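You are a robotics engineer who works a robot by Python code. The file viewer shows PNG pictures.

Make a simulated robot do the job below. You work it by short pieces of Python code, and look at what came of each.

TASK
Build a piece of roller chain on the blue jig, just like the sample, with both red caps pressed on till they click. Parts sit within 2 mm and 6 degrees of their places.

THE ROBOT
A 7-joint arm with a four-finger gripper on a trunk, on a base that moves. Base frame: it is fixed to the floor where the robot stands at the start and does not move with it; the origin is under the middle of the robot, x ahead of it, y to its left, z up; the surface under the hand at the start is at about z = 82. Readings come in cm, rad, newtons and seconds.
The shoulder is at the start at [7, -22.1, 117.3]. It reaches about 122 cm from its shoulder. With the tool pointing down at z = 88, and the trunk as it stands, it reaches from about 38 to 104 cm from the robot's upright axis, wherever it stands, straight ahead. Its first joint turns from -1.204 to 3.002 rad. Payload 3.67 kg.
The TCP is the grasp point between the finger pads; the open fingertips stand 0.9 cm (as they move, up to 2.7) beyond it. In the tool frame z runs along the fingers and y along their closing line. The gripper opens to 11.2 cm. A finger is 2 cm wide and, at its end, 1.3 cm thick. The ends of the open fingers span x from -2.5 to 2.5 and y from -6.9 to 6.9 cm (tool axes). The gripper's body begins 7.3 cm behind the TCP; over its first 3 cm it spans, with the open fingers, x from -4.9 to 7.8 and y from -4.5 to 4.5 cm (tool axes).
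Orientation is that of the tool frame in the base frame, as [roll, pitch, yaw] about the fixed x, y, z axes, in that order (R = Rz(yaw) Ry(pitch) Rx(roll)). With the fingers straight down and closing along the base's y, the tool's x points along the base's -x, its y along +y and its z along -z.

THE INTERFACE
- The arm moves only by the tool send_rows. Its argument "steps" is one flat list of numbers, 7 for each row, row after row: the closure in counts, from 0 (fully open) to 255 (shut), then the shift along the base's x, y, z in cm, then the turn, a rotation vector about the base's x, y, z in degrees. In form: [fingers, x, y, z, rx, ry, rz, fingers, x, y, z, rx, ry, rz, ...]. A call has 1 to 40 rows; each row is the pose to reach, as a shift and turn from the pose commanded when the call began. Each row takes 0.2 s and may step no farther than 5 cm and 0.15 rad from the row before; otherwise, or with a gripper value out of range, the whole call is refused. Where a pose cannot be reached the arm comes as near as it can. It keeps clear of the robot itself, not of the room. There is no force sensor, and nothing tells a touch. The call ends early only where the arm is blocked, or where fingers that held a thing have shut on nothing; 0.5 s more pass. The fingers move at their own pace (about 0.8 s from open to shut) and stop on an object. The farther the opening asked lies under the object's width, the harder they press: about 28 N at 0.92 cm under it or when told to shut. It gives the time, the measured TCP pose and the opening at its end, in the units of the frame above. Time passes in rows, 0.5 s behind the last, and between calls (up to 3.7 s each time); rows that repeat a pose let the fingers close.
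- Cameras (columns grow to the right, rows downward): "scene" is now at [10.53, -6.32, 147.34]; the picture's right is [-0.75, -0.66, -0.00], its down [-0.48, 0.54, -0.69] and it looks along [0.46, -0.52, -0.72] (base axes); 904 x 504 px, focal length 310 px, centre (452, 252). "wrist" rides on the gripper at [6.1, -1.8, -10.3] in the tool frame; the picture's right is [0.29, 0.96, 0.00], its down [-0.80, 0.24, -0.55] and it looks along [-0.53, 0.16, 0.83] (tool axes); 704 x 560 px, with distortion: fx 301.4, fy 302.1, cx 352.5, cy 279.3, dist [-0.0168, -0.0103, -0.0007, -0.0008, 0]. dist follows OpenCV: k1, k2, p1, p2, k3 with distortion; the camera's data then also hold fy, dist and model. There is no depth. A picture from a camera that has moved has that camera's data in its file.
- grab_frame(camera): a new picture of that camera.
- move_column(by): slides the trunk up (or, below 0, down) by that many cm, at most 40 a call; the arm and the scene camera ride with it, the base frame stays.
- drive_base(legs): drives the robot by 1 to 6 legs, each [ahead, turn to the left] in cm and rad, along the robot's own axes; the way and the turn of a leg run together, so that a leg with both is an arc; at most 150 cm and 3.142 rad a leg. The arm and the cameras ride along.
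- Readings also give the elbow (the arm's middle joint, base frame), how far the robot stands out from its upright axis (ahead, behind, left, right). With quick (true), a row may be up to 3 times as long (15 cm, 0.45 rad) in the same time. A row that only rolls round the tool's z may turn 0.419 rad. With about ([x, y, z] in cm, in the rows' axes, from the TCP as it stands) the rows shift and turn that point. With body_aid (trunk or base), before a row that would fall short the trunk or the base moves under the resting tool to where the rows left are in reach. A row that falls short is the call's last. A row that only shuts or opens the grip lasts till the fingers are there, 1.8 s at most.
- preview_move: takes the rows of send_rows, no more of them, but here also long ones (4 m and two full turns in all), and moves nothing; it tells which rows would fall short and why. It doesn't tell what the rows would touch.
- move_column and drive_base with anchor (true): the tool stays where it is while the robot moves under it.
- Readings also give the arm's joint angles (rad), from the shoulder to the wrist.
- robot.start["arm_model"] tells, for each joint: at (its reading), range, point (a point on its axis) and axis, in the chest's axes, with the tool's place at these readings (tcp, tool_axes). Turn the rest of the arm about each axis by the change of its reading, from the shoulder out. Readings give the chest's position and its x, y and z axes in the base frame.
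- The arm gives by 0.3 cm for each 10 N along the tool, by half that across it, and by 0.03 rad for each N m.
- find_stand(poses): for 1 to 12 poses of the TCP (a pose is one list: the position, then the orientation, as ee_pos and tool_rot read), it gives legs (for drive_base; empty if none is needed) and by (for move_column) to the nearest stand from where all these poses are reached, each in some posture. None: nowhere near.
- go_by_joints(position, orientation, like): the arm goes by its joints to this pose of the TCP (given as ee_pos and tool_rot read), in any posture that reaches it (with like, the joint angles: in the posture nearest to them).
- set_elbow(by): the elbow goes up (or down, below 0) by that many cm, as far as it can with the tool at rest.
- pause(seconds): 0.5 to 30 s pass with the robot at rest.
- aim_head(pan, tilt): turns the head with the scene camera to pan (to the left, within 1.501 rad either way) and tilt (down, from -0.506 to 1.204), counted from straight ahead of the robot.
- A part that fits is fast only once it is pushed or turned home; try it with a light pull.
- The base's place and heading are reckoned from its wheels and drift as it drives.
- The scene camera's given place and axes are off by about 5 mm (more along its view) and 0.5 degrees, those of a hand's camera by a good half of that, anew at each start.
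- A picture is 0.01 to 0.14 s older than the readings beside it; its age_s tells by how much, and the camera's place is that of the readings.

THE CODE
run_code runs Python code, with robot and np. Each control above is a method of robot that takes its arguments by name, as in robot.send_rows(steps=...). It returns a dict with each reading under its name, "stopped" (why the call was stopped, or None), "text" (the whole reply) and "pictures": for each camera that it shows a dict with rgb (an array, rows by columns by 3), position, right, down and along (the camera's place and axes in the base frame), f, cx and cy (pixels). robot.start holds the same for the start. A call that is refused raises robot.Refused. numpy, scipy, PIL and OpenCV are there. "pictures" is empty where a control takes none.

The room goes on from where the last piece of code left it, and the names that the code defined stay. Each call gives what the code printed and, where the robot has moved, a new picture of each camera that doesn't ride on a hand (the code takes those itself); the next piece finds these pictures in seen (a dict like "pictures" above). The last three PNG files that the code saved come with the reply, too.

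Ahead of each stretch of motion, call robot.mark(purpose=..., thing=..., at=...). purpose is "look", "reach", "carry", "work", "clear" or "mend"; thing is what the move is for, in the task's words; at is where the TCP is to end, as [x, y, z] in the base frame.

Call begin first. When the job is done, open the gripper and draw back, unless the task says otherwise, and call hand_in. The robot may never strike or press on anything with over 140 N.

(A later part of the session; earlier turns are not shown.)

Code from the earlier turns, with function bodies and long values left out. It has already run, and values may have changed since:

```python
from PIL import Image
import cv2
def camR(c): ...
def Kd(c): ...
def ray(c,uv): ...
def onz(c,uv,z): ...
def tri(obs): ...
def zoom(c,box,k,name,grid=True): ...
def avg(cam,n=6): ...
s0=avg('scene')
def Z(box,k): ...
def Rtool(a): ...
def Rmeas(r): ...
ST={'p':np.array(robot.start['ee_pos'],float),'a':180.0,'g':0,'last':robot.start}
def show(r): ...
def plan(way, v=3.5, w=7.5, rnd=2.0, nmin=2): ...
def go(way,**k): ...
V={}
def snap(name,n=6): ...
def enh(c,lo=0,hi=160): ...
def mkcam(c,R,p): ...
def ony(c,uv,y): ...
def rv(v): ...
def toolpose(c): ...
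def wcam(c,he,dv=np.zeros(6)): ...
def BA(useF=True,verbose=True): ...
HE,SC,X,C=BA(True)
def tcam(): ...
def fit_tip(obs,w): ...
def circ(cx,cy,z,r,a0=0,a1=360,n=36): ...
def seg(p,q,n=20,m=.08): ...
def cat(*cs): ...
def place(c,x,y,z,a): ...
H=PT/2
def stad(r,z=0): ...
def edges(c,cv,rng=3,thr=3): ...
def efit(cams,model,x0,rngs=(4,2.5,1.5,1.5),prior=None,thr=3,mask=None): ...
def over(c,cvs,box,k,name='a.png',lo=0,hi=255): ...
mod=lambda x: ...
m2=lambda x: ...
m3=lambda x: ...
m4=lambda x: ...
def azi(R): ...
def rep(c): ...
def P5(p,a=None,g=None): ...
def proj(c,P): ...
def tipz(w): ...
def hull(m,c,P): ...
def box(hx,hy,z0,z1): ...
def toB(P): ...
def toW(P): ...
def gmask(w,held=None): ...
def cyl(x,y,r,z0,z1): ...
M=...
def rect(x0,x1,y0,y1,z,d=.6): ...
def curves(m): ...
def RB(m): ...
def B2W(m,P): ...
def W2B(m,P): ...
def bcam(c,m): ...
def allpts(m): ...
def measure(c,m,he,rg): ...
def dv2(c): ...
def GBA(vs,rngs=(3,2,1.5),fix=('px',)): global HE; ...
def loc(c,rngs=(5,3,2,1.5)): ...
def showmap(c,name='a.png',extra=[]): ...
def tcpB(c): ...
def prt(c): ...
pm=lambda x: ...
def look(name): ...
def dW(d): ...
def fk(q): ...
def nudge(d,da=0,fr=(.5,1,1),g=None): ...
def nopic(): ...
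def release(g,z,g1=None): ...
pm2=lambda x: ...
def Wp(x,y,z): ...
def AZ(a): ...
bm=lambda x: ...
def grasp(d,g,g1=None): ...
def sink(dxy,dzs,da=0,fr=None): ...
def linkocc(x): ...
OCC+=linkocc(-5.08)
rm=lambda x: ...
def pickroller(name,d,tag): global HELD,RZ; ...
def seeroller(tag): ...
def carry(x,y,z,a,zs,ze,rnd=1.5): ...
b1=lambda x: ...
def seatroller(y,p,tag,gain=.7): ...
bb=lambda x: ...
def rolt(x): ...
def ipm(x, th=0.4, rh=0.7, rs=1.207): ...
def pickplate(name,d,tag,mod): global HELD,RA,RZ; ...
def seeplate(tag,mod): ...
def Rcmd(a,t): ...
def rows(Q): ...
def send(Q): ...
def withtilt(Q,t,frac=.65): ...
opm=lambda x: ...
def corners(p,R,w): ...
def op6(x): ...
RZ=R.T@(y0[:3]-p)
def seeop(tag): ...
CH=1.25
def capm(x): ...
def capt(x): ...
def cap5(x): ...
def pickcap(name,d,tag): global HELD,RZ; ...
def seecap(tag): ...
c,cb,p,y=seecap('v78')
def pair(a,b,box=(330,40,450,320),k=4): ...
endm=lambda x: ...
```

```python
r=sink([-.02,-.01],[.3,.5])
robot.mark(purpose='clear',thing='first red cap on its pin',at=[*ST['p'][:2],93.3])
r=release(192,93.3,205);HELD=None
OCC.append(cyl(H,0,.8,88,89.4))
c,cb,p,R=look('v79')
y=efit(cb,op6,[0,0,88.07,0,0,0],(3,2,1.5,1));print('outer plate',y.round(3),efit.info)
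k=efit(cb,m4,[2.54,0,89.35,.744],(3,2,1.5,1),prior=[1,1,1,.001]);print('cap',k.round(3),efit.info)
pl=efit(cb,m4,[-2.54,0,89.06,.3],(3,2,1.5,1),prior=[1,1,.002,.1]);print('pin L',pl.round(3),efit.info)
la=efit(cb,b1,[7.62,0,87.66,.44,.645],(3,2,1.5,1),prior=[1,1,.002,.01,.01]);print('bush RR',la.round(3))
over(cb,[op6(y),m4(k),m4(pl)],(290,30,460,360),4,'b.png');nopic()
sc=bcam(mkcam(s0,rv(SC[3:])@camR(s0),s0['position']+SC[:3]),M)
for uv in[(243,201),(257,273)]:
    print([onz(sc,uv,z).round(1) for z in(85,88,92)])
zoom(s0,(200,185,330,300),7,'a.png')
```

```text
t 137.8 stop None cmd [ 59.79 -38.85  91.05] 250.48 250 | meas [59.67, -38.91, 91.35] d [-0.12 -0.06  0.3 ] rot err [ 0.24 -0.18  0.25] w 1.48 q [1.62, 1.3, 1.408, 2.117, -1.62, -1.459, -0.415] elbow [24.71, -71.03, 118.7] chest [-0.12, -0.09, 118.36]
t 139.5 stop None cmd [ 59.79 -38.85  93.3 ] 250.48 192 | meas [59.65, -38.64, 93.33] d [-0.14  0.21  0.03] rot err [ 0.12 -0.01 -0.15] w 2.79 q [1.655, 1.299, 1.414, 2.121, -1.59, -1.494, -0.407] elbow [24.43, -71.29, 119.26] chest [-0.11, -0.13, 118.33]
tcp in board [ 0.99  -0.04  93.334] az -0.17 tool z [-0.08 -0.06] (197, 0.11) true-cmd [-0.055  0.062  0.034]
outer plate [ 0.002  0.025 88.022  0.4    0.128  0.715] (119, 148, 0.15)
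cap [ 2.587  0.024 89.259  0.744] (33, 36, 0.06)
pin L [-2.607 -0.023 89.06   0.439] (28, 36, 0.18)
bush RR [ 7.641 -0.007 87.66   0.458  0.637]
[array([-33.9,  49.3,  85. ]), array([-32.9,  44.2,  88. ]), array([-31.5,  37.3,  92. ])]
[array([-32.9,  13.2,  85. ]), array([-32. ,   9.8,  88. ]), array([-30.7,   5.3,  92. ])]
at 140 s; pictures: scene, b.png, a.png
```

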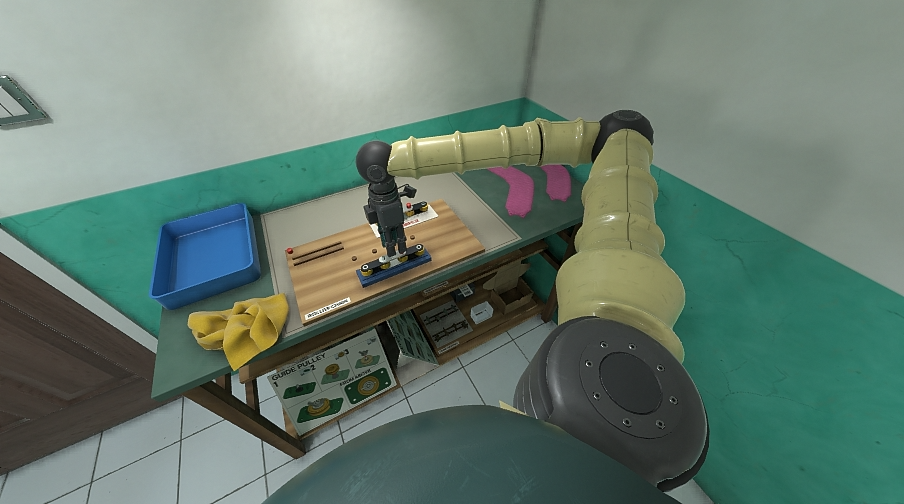

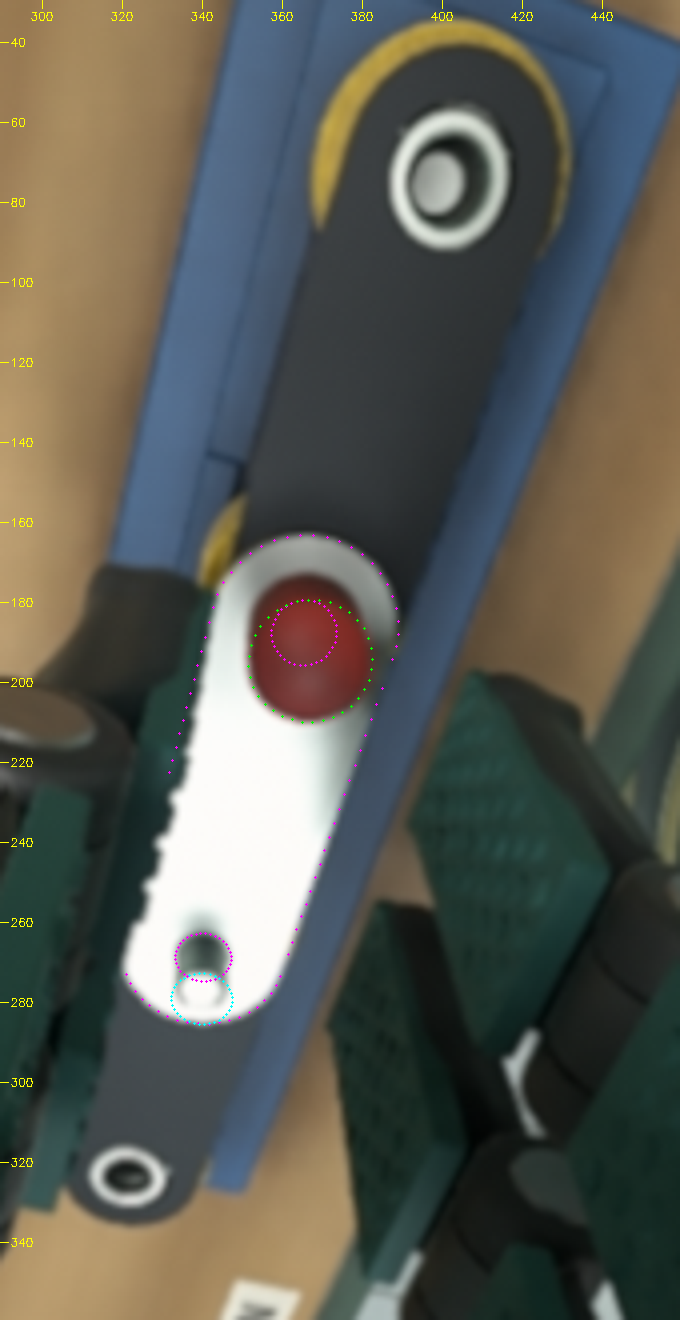

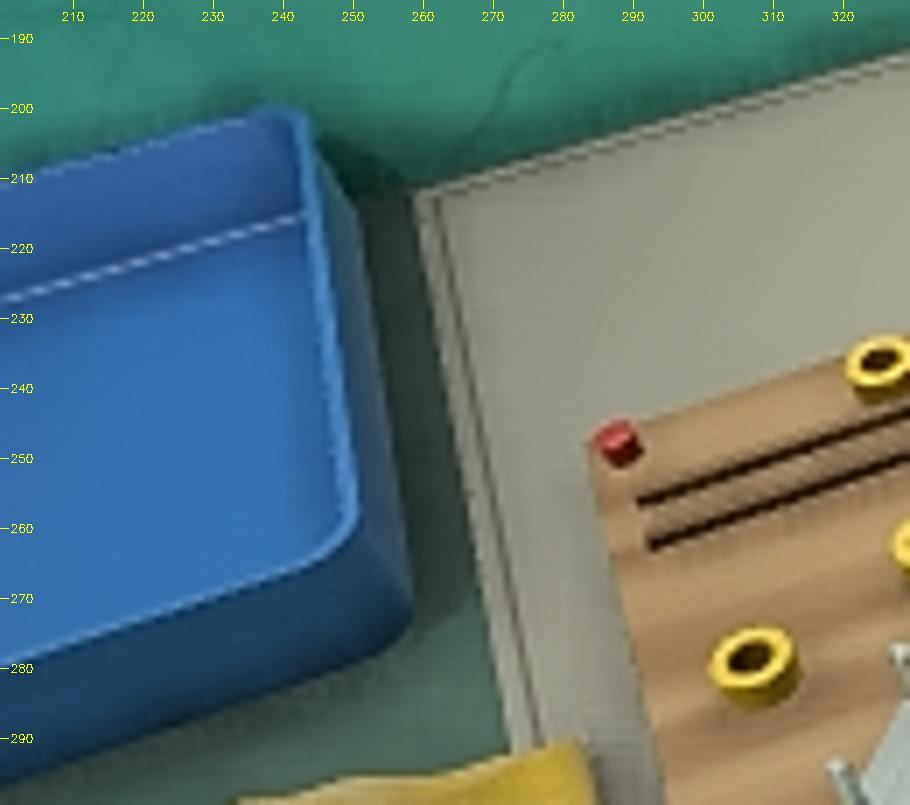

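```python
t=Wp(M['capFx']-1.5+.13,M['capFy']+.08,86.3);a=AZ(0)
robot.mark(purpose='reach',thing='second red cap',at=t.tolist())
Q=plan([((t[0],t[1],91.5),a,192),(t,a,192)],v=3.2,rnd=2)
pv=robot.preview_move(steps=rows(Q))['text'];print(pv);assert 'every row' in pv
r=send(Q)
c,cb,p,R=look('v80')
y=efit(cb,m4,[M['capFx'],M['capFy'],M['kz'],.744],(4,2,1.5),prior=[1,1,.005,.05]);print(y.round(3),efit.info,'in tool',(R.T@(y[:3]-p)).round(3))
```

```text
every row is in reach
t 143.0 stop None cmd [ 87.8  -20.21  86.32] 250.48 192 | meas [87.82, -20.14, 86.18] d [ 0.02  0.07 -0.14] rot err [-0.03 -0.09 -0.15] w 2.79 q [1.539, 0.634, 1.424, 1.391, -1.566, -1.405, -0.468] elbow [51.08, -49.76, 116.28] chest [-0.02, -0.06, 118.21]
numpy/_core/fromnumeric.py:3860: RuntimeWarning: Mean of empty slice.
  return _methods._mean(a, axis=axis, dtype=dtype,
numpy/_core/_methods.py:144: RuntimeWarning: invalid value encountered in scalar divide
  ret = ret.dtype.type(ret / rcount)
tcp in board [-25.959  20.201  86.23 ] az -0.17 tool z [ 0.07 -0.06] (0, nan) true-cmd [ 0.022  0.064 -0.07 ]
[-24.491  20.124  84.515   0.743] (35, 36, 0.07) in tool [1.466 0.071 1.717]
at 143 s; pictures: scene, w.png
```

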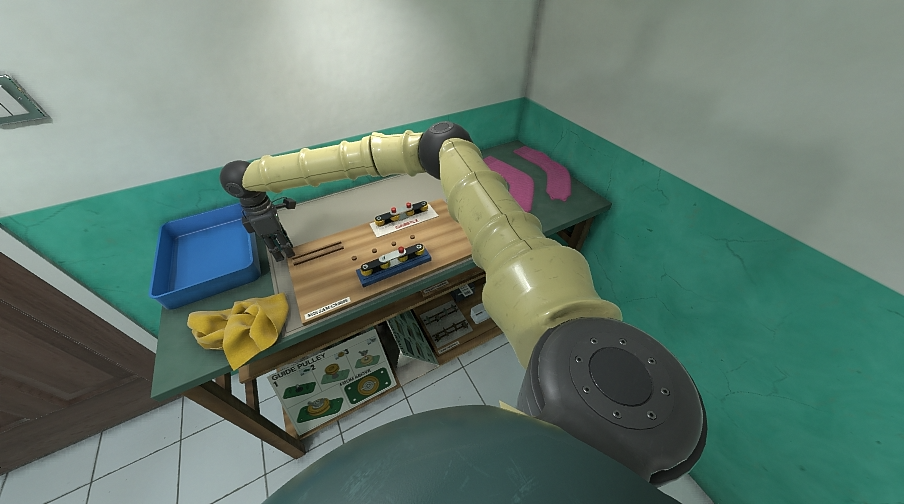

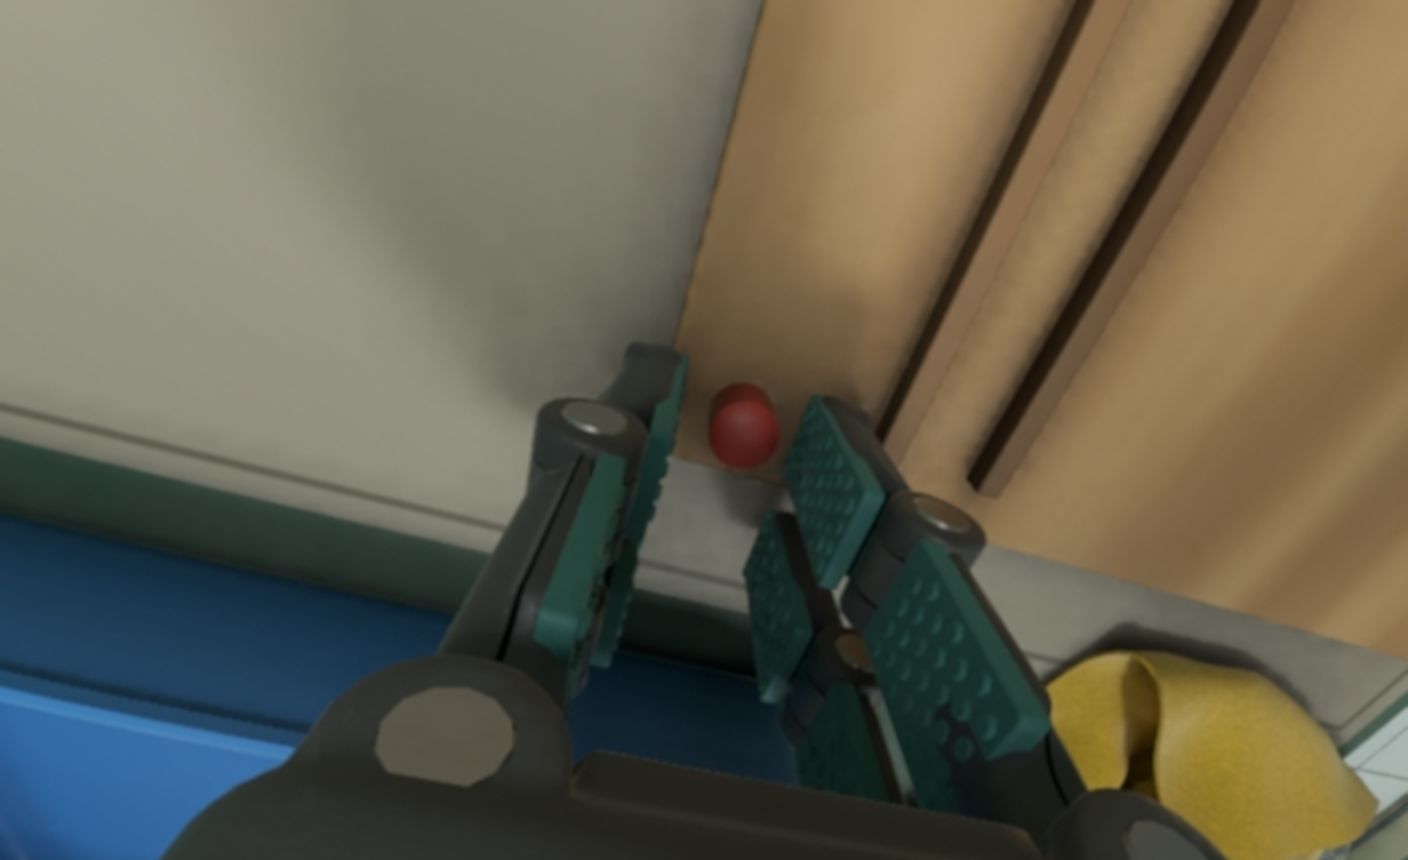

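```python
def hull(m,c,P):
    P=np.asarray(P,float);q=(P-c['position'])@camR(c)
    if m is not None and len(P)>=32 and q[:,2].min()<1: return
    u=np.clip(proj(c,P),-3000,3000).astype(np.int32);cv2.fillConvexPoly(m,cv2.convexHull(u),1)
c,cb,y=pickcap('capF',[-.02,-.05,.19],'v81')
print('free-depth',efit(cb,capt,y,(2,1.5,1)).round(3),'first cap',efit(loc(V['v73']),capt,[-12.352,-2.388,84.515],(2,1.5,1)).round(3))
TG=np.array([-2.52,-.01])
robot.mark(purpose='carry',thing='second red cap onto the left pin',at=Wp(TG[0]-RZ[0],TG[1],91.9).tolist())
r=carry(TG[0]-RZ[0]+.07,TG[1]+RZ[1]+.03,89.38+CH+RZ[2],AZ(0),92,94.2,1.3)
c,cb,p,y=seecap('v82')
k=efit(cb,m4,[2.56,0,89.33,.744],(3,2,1.5,1),prior=[1,1,.002,.1]);print('cap R',k.round(3),efit.info)
over(cb,[cap5(y),m4(k),m2([0.02,0,89.06,.3,.3]),op6([.02,.02,88.05,.3,0,0])],(310,40,470,300),4,'a.png')
```

```text
t 143.8 stop None cmd [ 87.76 -20.17  86.51] 250.48 250 | meas [87.7, -20.15, 86.38] d [-0.06  0.02 -0.13] rot err [ 0.14  0.23 -0.26] w 1.48 q [1.545, 0.634, 1.422, 1.395, -1.562, -1.408, -0.466] elbow [50.85, -50.01, 116.56] chest [0.03, -0.1, 118.18]
tcp in board [-25.991  20.205  86.395] az -0.26 tool z [ 0.05 -0.25] (22, 0.23) true-cmd [ 0.077  0.057 -0.095]
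[-24.558  20.16   84.515] (30, 30, 0.07) in tool [1.431 0.03  1.882] tilt [-24.56  20.16  84.51   0.73]
free-depth [-24.57   20.152  84.481] first cap [-12.355  -2.39   84.509]
t 147.2 stop None cmd [ 61.45 -34.23  92.51] 250.48 250 | meas [61.33, -34.34, 92.55] d [-0.12 -0.11  0.04] rot err [ 0.2   0.21 -0.26] w 1.48 q [1.635, 1.204, 1.419, 2.11, -1.597, -1.482, -0.323] elbow [28.73, -69.13, 119.2] chest [-0.06, -0.15, 118.43]
tcp in board [-3.828 -0.072 92.605] az -0.2 tool z [-0.01 -0.21] (124, 0.12) true-cmd [-0.133 -0.01   0.093]
cap rigid [-2.397 -0.114 90.723] fit [-2.396 -0.117 90.724  0.935] (44, 44, 0.16) bottom 89.47
cap R [ 2.6    0.045 89.33   0.739] (27, 36, 0.06)
at 147 s; pictures: scene, b.png, w.png, a.png
```

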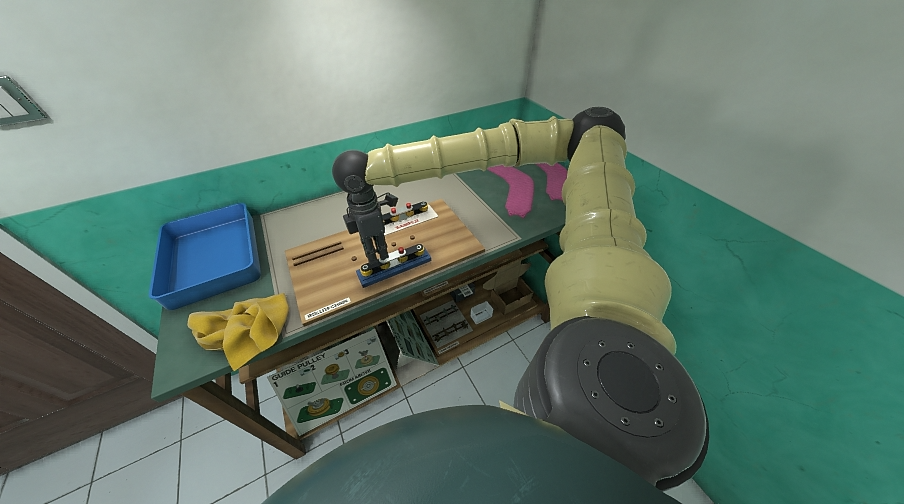

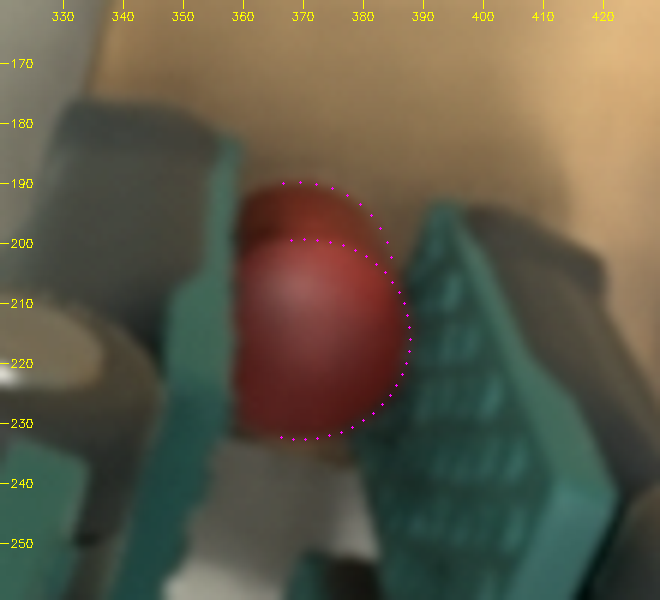

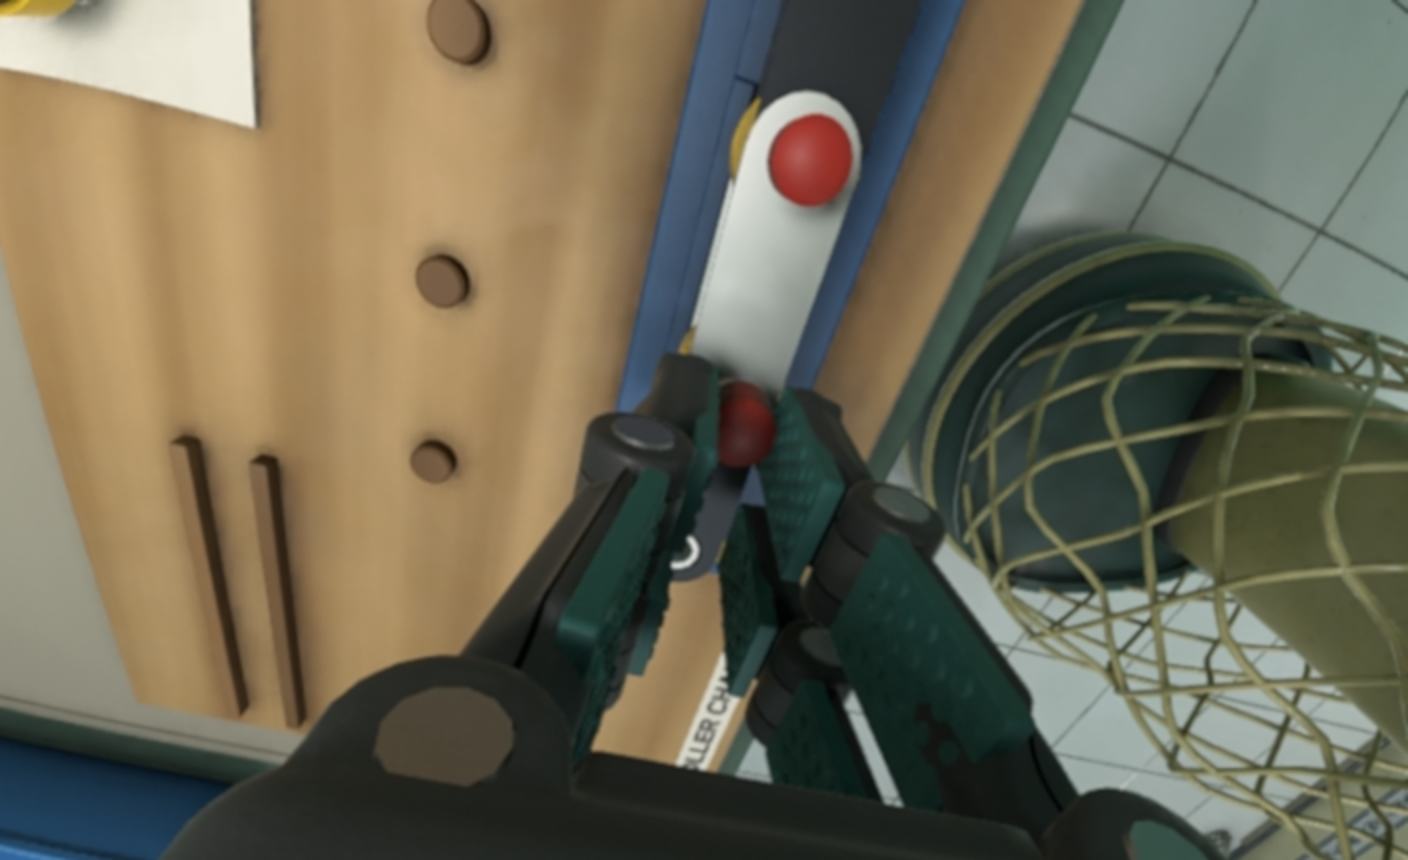

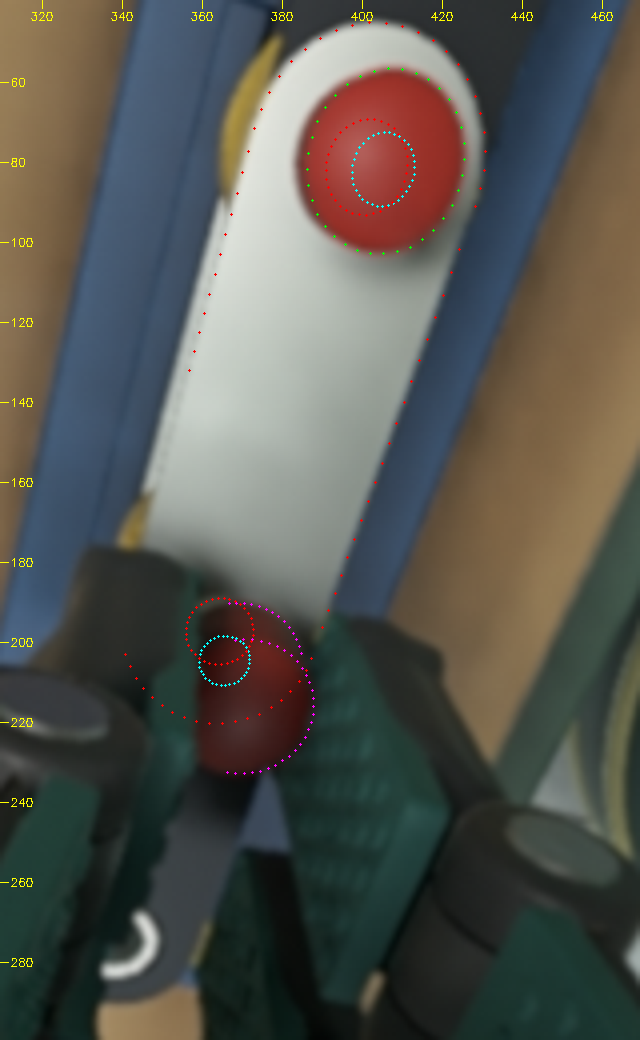

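```python
c79=loc(V['v79']);pl=efit(c79,lambda x:circ(x[0],x[1],89.06,.29),[-2.5,0],(1,.8,.8));print('pin L',pl.round(3),efit.info)
over(c79,[circ(*pl,89.06,.29)],(325,255,355,292),14,'b.png')
TG=(np.array([-2.48,.0])+pl)/2;print(TG)
assert np.abs(TG-[-2.5,0]).max()<.06
r=nudge([*((TG-y[:2])*.6),-.28],0,fr=(.35,.75,1,1))
c,cb,p,y=seecap('v83');nopic()
```

```text
pin L [-2.445 -0.   ] (23, 36, 0.21)
[-2.46241027 -0.00008304]
t 148.1 stop None cmd [ 61.53 -34.21  92.23] 250.48 250 | meas [61.52, -34.09, 92.27] d [-0.01  0.12  0.04] rot err [ 0.2   0.21 -0.26] w 1.48 q [1.632, 1.201, 1.414, 2.105, -1.6, -1.477, -0.323] elbow [29.11, -69.16, 119.31] chest [-0.04, -0.13, 118.42]
tcp in board [-4.02   0.119 92.24 ] az -0.24 tool z [-0.01 -0.24] (122, 0.13) true-cmd [0.032 0.093 0.009]
cap rigid [-2.589  0.076 90.359] fit [-2.588  0.072 90.359  1.006] (44, 44, 0.18) bottom 89.11
at 148 s; pictures: scene, b.png
```

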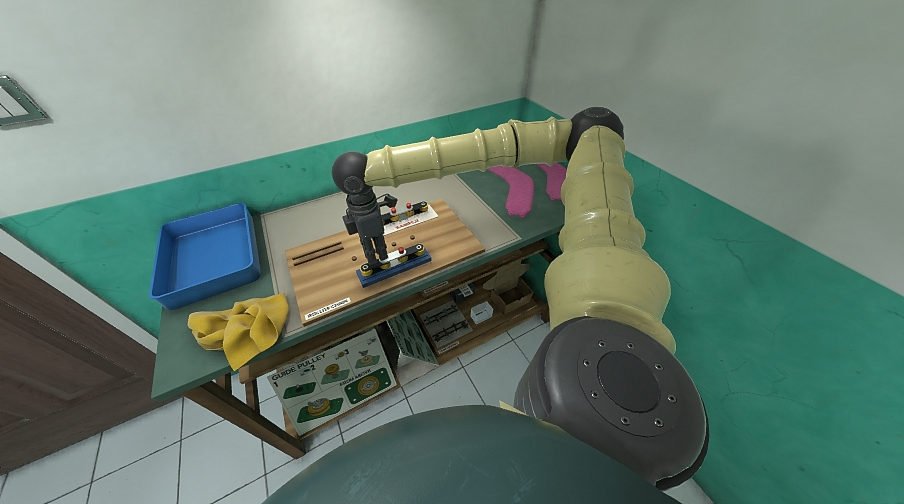

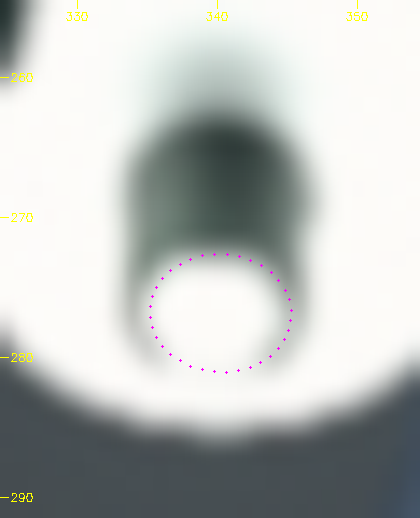

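```python
r=sink([.055,-.035],[.0,.08,.22,.36],0,[.7,1,1,1])
c,cb,p,y=seecap('v84');nopic()
```

```text
t 149.3 stop None cmd [ 61.48 -34.25  91.87] 250.48 250 | meas [61.4, -34.06, 91.93] d [-0.08  0.19  0.06] rot err [ 0.2   0.21 -0.26] w 1.48 q [1.63, 1.201, 1.41, 2.105, -1.604, -1.471, -0.323] elbow [29.15, -69.22, 119.32] chest [-0.05, -0.13, 118.42]
tcp in board [-3.976  0.105 91.967] az -0.22 tool z [ 0.02 -0.19] (120, 0.13) true-cmd [0.056 0.098 0.096]
cap rigid [-2.545  0.063 90.086] fit [-2.542  0.061 90.087  1.192] (44, 44, 0.16) bottom 88.84
at 149 s; pictures: scene
```

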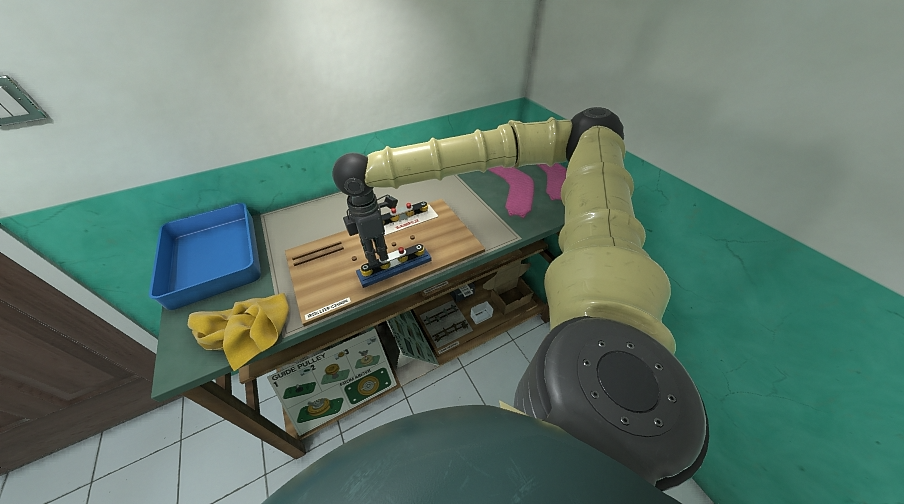

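```python
robot.mark(purpose='work',thing='second red cap, pressed on till it clicks',at=[*ST['p'][:2],91.22])
r=sink([.01,-.03],[.25,.6,.95,1.27,1.27])
c,cb,p,y=seecap('v85');nopic()
k=efit(cb,m4,[2.58,0,89.33,.744],(3,2,1.5,1),prior=[1,1,.002,.1]);print('cap R',k.round(3),efit.info)
over(cb,[cap5(y),m4(k),op6([.02,.02,88.05,.3,0,0])],(310,40,470,300),4,'a.png')
```

```text
t 150.3 stop None cmd [ 61.44 -34.25  90.6 ] 250.48 250 | meas [61.49, -34.07, 91.15] d [0.05 0.18 0.55] rot err [-0.39  0.1  -0.32] w 1.48 q [1.625, 1.196, 1.396, 2.101, -1.616, -1.463, -0.319] elbow [29.61, -68.95, 118.82] chest [-0.04, 0.11, 118.45]
tcp in board [-3.984  0.048 91.14 ] az -0.32 tool z [ 0.46 -0.13] (113, 0.18) true-cmd [0.037 0.124 0.539]
cap rigid [-2.538  0.006 89.27 ] fit [-2.539  0.004 89.271  0.83 ] (44, 44, 0.09) bottom 88.02
cap R [ 2.563  0.048 89.33   0.746] (30, 36, 0.09)
at 150 s; pictures: scene, a.png
```

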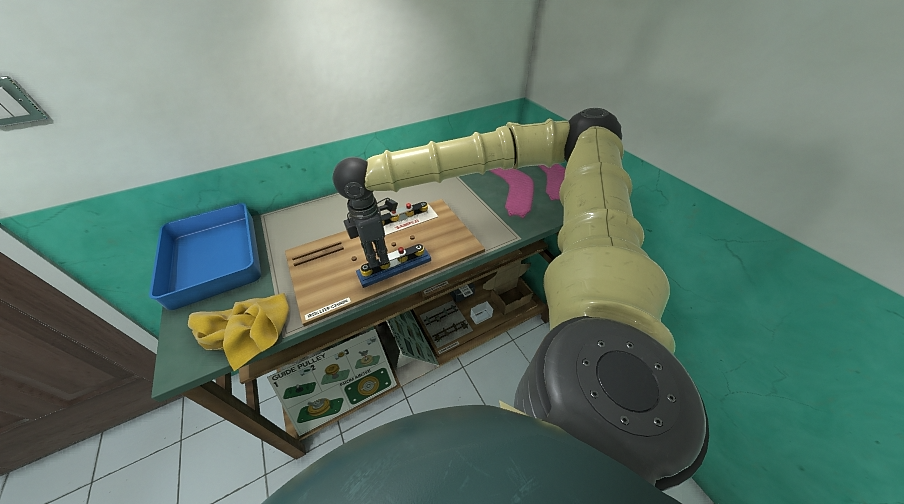

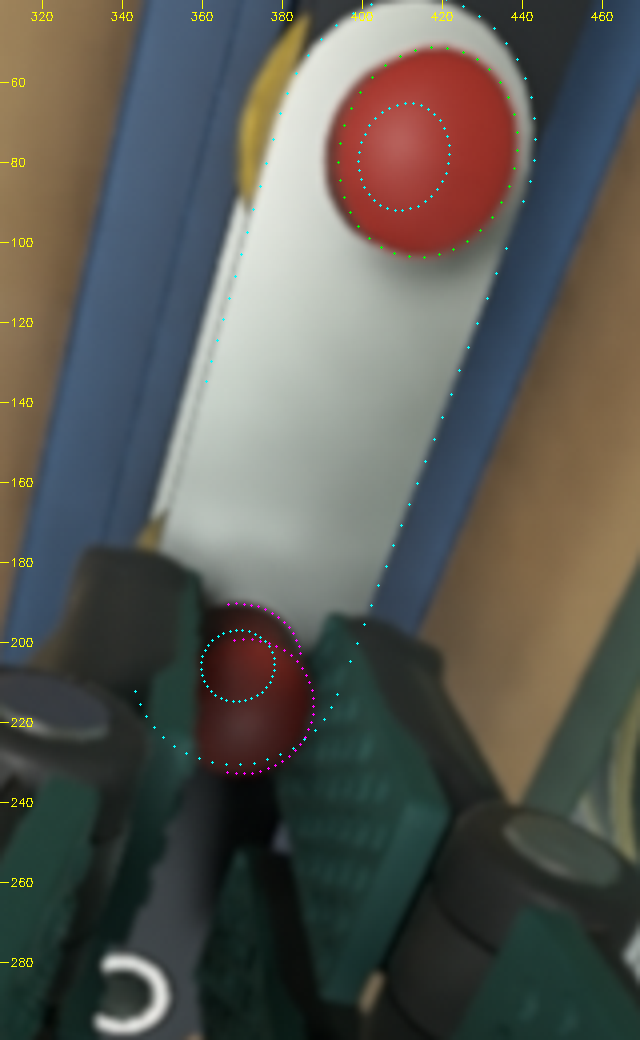

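```python
robot.mark(purpose='work',thing='second red cap, light pull to check it holds',at=[*ST['p'][:2],91.5])
r=sink([0,0],[-.35,-.72,-.92,-.92])
c,cb,p,y=seecap('v86');nopic()
pair('v85','v86',(320,30,450,320),4)
sm=lambda x:cat(seg((-1,1.212+x[0],x[1]),(1.2,1.212+x[0]+x[2],x[1])),seg((-1,-1.212+x[0],x[1]),(1.2,-1.212+x[0]+x[2],x[1])))
for v in('v82','v83','v84','v85','v86'):
    cv_=loc(V[v])
    print(v,'capR',efit(cv_,lambda x:circ(*x,.744,-200,20,40),[2.58,0.04,89.33],(4,2,1.5,1)).round(3),'plate',efit(cv_,lambda x:circ(*x,1.212,-90,90,40),[2.58,0.04,88.05],(4,2,1.5,1)).round(3),'sides',efit(cv_,sm,[0.03,88.05,0],(2,1.5,1)).round(3),
      'end bush',efit(cv_,lambda x:cat(circ(x[0],x[1],87.66,.44,-170,10),circ(x[0],x[1],87.66,.645,-170,10)),[-7.6,0],(3,2,1.5,1)).round(3))
```

```text
t 151.2 stop None cmd [ 61.44 -34.25  91.52] 250.48 250 | meas [61.44, -34.18, 91.28] d [-0.    0.07 -0.24] rot err [ 0.23  0.14 -0.09] w 1.48 q [1.632, 1.203, 1.398, 2.105, -1.607, -1.457, -0.325] elbow [29.17, -69.76, 119.25] chest [-0.04, -0.06, 118.35]
tcp in board [-3.899  0.063 91.384] az -0.19 tool z [-0.13 -0.19] (114, 0.13) true-cmd [ 0.022  0.038 -0.138]
cap rigid [-2.472  0.022 89.499] fit [-2.471  0.022 89.499  1.545] (44, 44, 0.08) bottom 88.25
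v82 capR [ 2.605  0.026 89.213] plate [ 2.557  0.051 88.024] sides [-1099.824 -2464.684  -233.002] end bush [-7.572  0.029]
v83 capR [ 2.592  0.032 89.246] plate [ 2.541  0.056 88.038] sides [-0.014 87.876  0.016] end bush [-7.587  0.036]
v84 capR [ 2.592  0.031 89.272] plate [ 2.547  0.05  88.017] sides [-0.016 87.889  0.017] end bush [-7.595  0.033]
v85 capR [ 2.569  0.033 89.281] plate [ 2.538  0.044 88.021] sides [-0.03  87.881  0.028] end bush [-7.588  0.023]
v86 capR [ 2.639  0.071 89.421] plate [ 2.569  0.083 88.192] sides [ 0.005 88.115  0.031] end bush [-7.732  0.003]
at 151 s; pictures: scene, a.png
```

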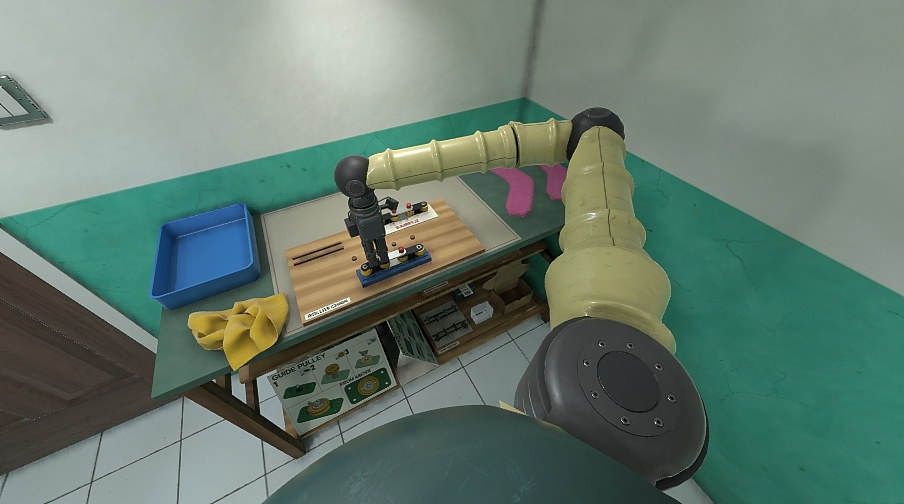

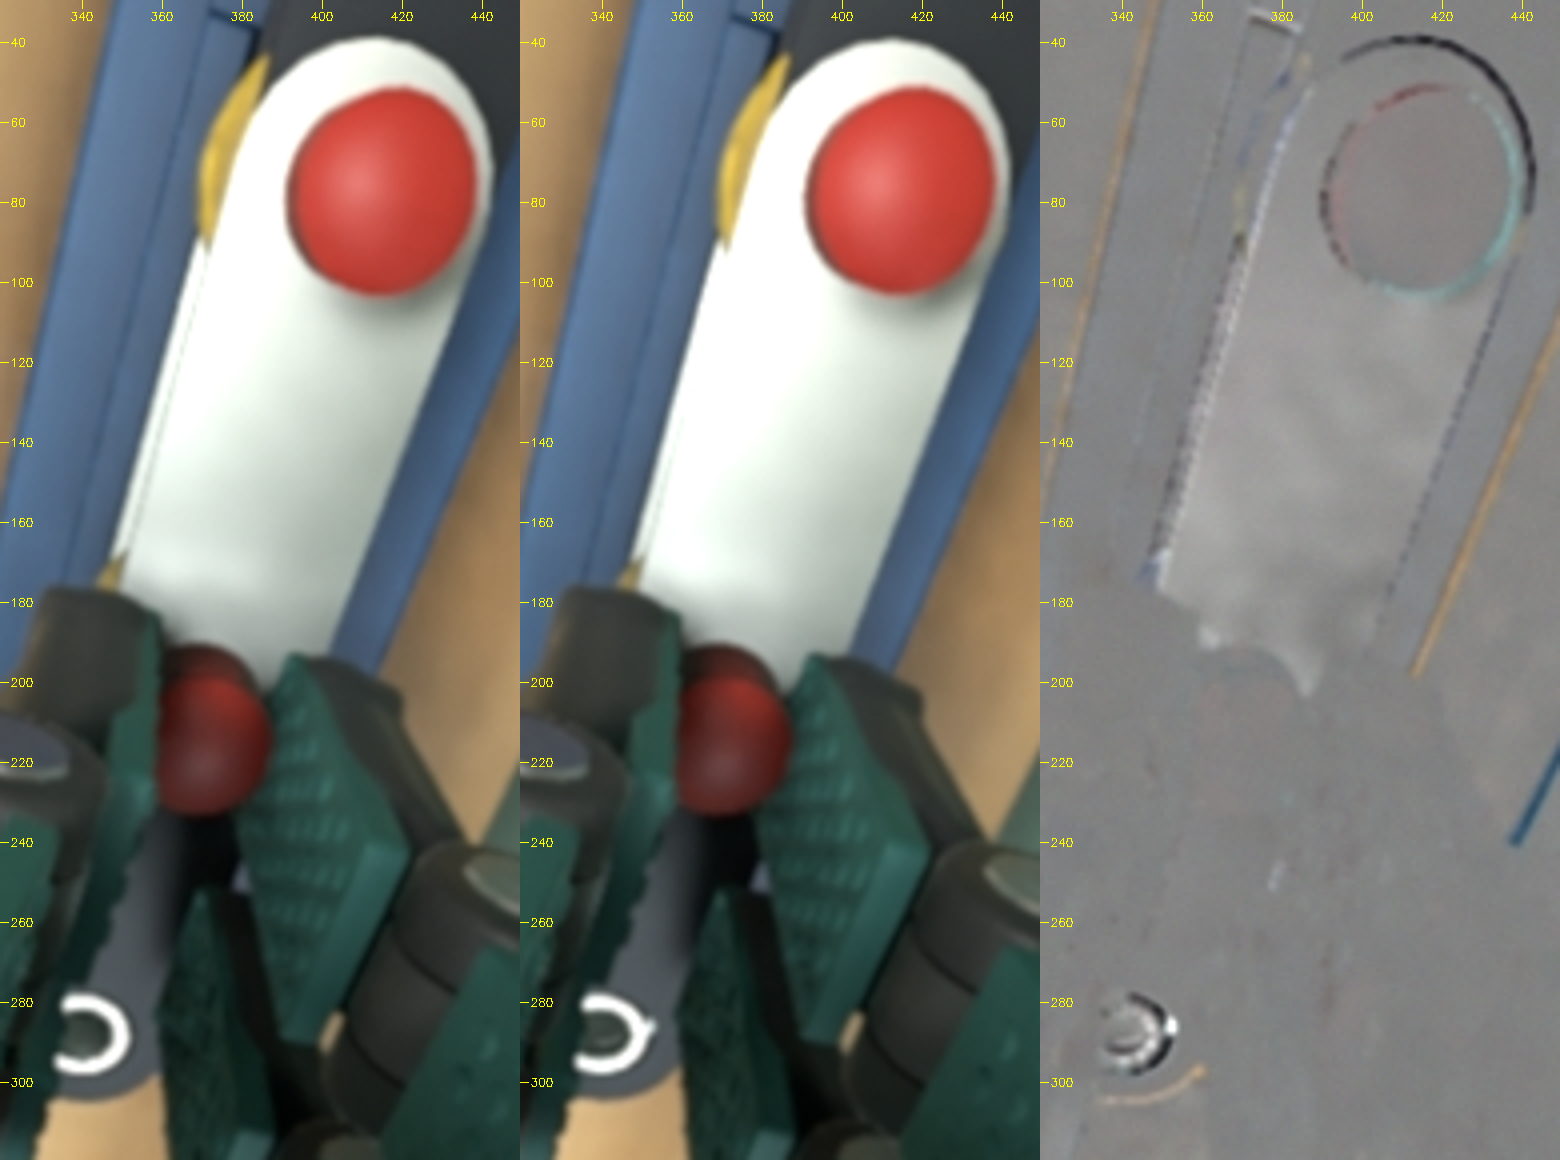

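```python
r=sink([-.03,-.02],[.3,.55])
c,cb,p,y=seecap('v87')
robot.mark(purpose='clear',thing='finished chain on the blue jig',at=[*ST['p'][:2],94.5])
r=release(130,94.5,195);HELD=None
OCC.append(cyl(-H,0,.8,88,89.4))
c,cb,p,R=look('v88')
cm=lambda x:place(cat(circ(H,0,0,.744,-200,20,30),circ(-H,0,0,.744)),*x[:4])
k=efit(cb,cm,[0.02,0.02,89.3,0],(3,2,1.5,1));print('caps',k.round(3),efit.info)
om=lambda x:place(cat(circ(H,0,0,1.212,-90,90,24),circ(-H,0,0,1.212,90,270,24),seg((-H,-1.212,0),(H,-1.212,0))),*x[:4])
o=efit(cb,om,[0.0,0.02,88.05,0],(3,2,1.5,1));print('outer',o.round(3),efit.info)
e=efit(cb,b1,[-7.6,0,87.64,.44,.645],(2,1.5,1),prior=[1,1,.002,.01,.01]);print('left end',e.round(3),efit.info)
over(cb,[cm(k),om(o),b1(e)],(280,0,480,320),4,'a.png')
```

```text
t 151.8 stop None cmd [ 61.44 -34.22  90.97] 250.48 250 | meas [61.51, -34.1, 91.19] d [0.07 0.12 0.22] rot err [-0.02  0.11 -0.2 ] w 1.48 q [1.63, 1.201, 1.393, 2.105, -1.614, -1.456, -0.321] elbow [29.35, -69.34, 119.17] chest [-0.08, -0.01, 118.38]
tcp in board [-3.952  0.026 91.166] az -0.24 tool z [ 0.1  -0.11] (111, 0.13) true-cmd [0.014 0.066 0.194]
cap rigid [-2.518 -0.014 89.287] fit [-2.517 -0.014 89.287  1.266] (44, 44, 0.1) bottom 88.04
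t 154.0 stop None cmd [ 61.44 -34.22  94.5 ] 250.48 130 | meas [61.42, -34.1, 94.49] d [-0.02  0.12 -0.01] rot err [ 0.12  0.17 -0.2 ] w 5.48 q [1.646, 1.206, 1.442, 2.11, -1.574, -1.51, -0.323] elbow [29.09, -69.43, 119.84] chest [0.11, -0.15, 118.59]
tcp in board [-3.96  -0.017 94.584] az -0.23 tool z [ 0.02 -0.17] (183, 0.13) true-cmd [-0.026  0.086  0.086]
caps [ 0.049  0.019 89.256  0.413] (59, 66, 0.1)
outer [ 0.034  0.042 88.097  0.625] (68, 68, 0.07)
left end [-7.582  0.008 87.64   0.426  0.661] (72, 72, 0.04)
at 154 s; pictures: scene, w.png, a.png
```

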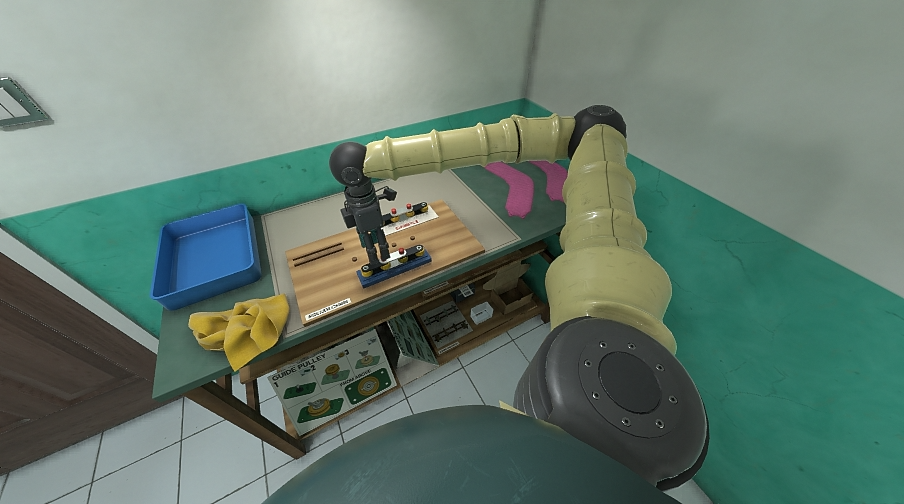

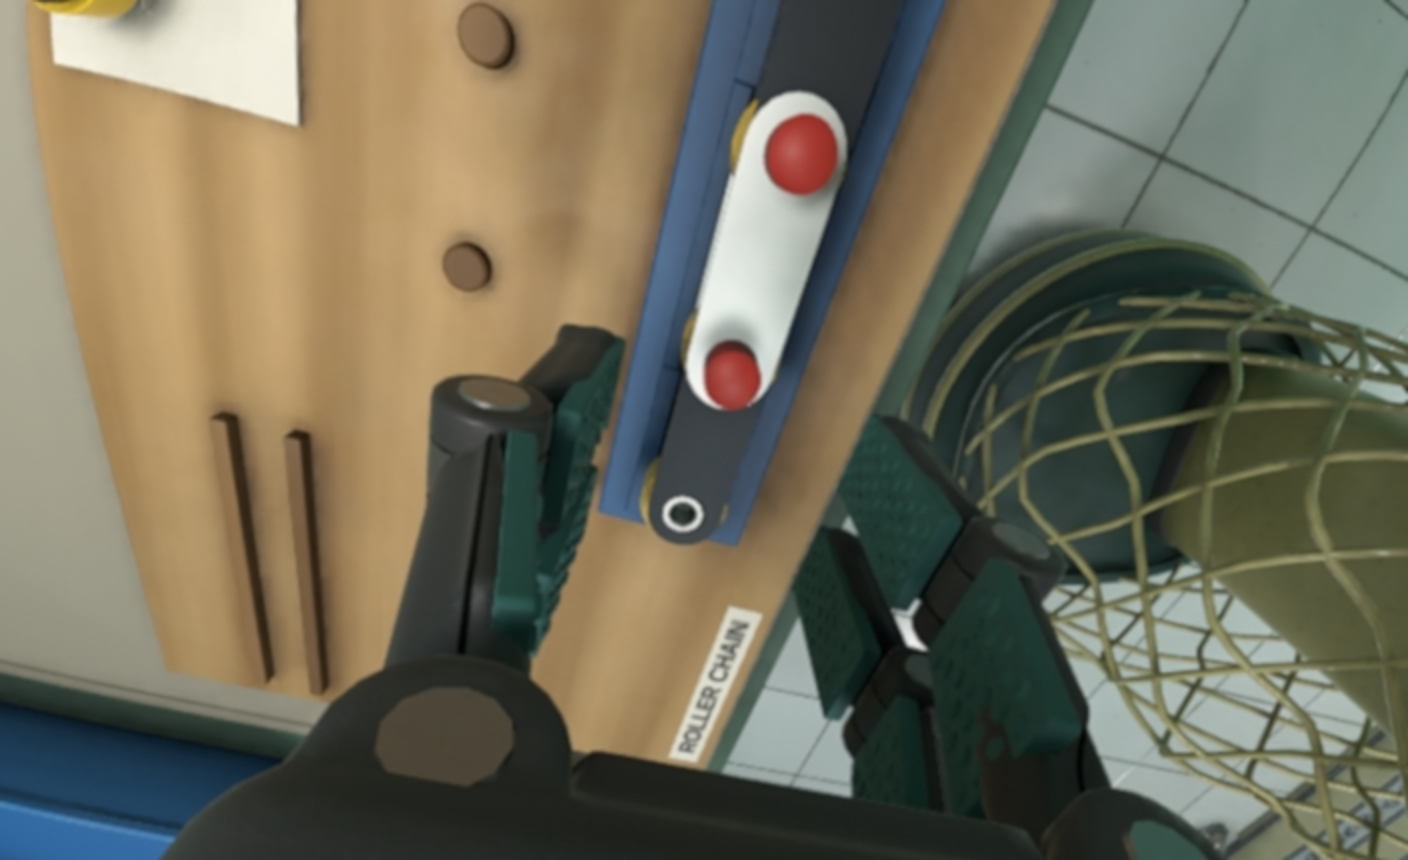

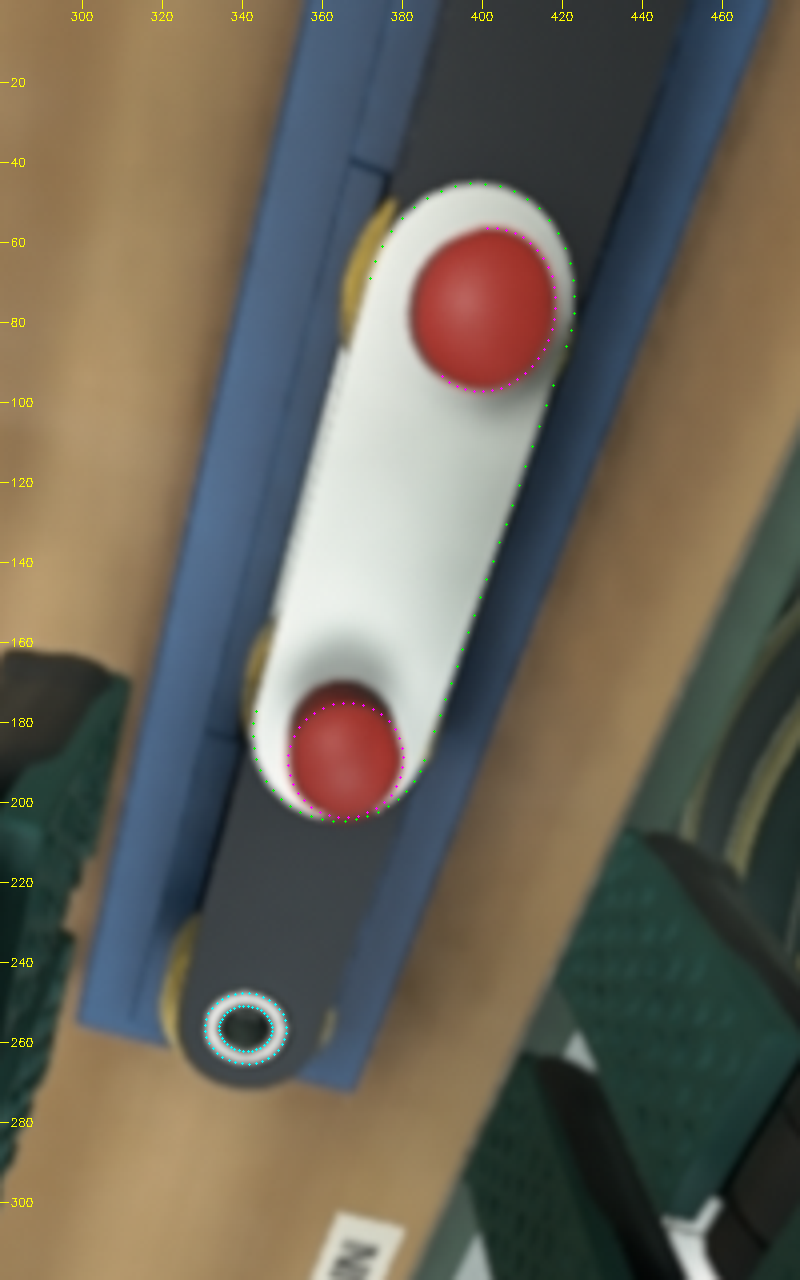

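```python
t=Wp(8,3,106)
robot.mark(purpose='clear',thing='finished chain on the blue jig',at=t.tolist())
r=go([(t,AZ(0),0)])
c,cb,p,R=look('v89')
c88=loc(V['v88'])
for nm,x0,cv in[('capR',[2.58,.03,89.28],lambda x:circ(*x,.744,-200,20,30)),('capL',[-2.5,0,89.28],lambda x:circ(*x,.744)),('endL',[-7.6,0,87.64],lambda x:cat(circ(*x,.43),circ(*x,.655)))]:
    print(nm,efit([cb,c88],cv,x0,(2,1.5,1)).round(3),efit.info)
print('endR',efit(cb,lambda x:cat(circ(*x,87.64,.43),circ(*x,87.64,.655)),[7.64,0],(1.5,1)).round(3),efit.info)
print('outer',efit([cb,c88],om,o,(2,1.5,1)).round(3))
# sample, from two earlier close views
cs=[loc(V[v]) for v in('v64','v0')]
print('sample cap',efit(cs,lambda x:circ(*x,.744),[12.6,18.55,88.0],(4,2,1.5,1)).round(3),efit.info,'sample bush',efit(cs,lambda x:cat(circ(*x,.43),circ(*x,.655)),[17.65,18.6,86.3],(3,2,1.5,1)).round(3),efit.info)
sf=avg('scene');zoom(sf,(345,190,455,295),10,'a.png',grid=False)
```

```text
t 155.9 stop None cmd [ 60.25 -46.41 106.  ] 250.48 0 | meas [60.37, -46.36, 105.74] d [ 0.12  0.05 -0.26] rot err [0.01 0.21 0.25] w 11.23 q [1.78, 1.372, 1.531, 2.023, -1.459, -1.705, -0.579] elbow [20.32, -72.31, 121.57] chest [0.09, -0.17, 118.64]
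tcp in board [  7.9     3.111 105.803] az 0.22 tool z [ 0.05 -0.21] (221, 0.2) true-cmd [ 0.138  0.057 -0.197]
capR [ 2.592  0.033 89.223] (58, 60, 0.14)
capL [-2.468  0.031 89.399] (67, 72, 0.19)
endL [-7.462  0.034 87.863] (144, 144, 0.22)
endR [ 7.605 -0.002] (72, 72, 0.22)
outer [ 0.034  0.043 88.101  0.62 ]
sample cap [12.535 18.641 88.009] (70, 72, 0.21) sample bush [17.504 18.433 86.497] (129, 144, 0.39)
at 156 s; pictures: scene, w.png, a.png
```

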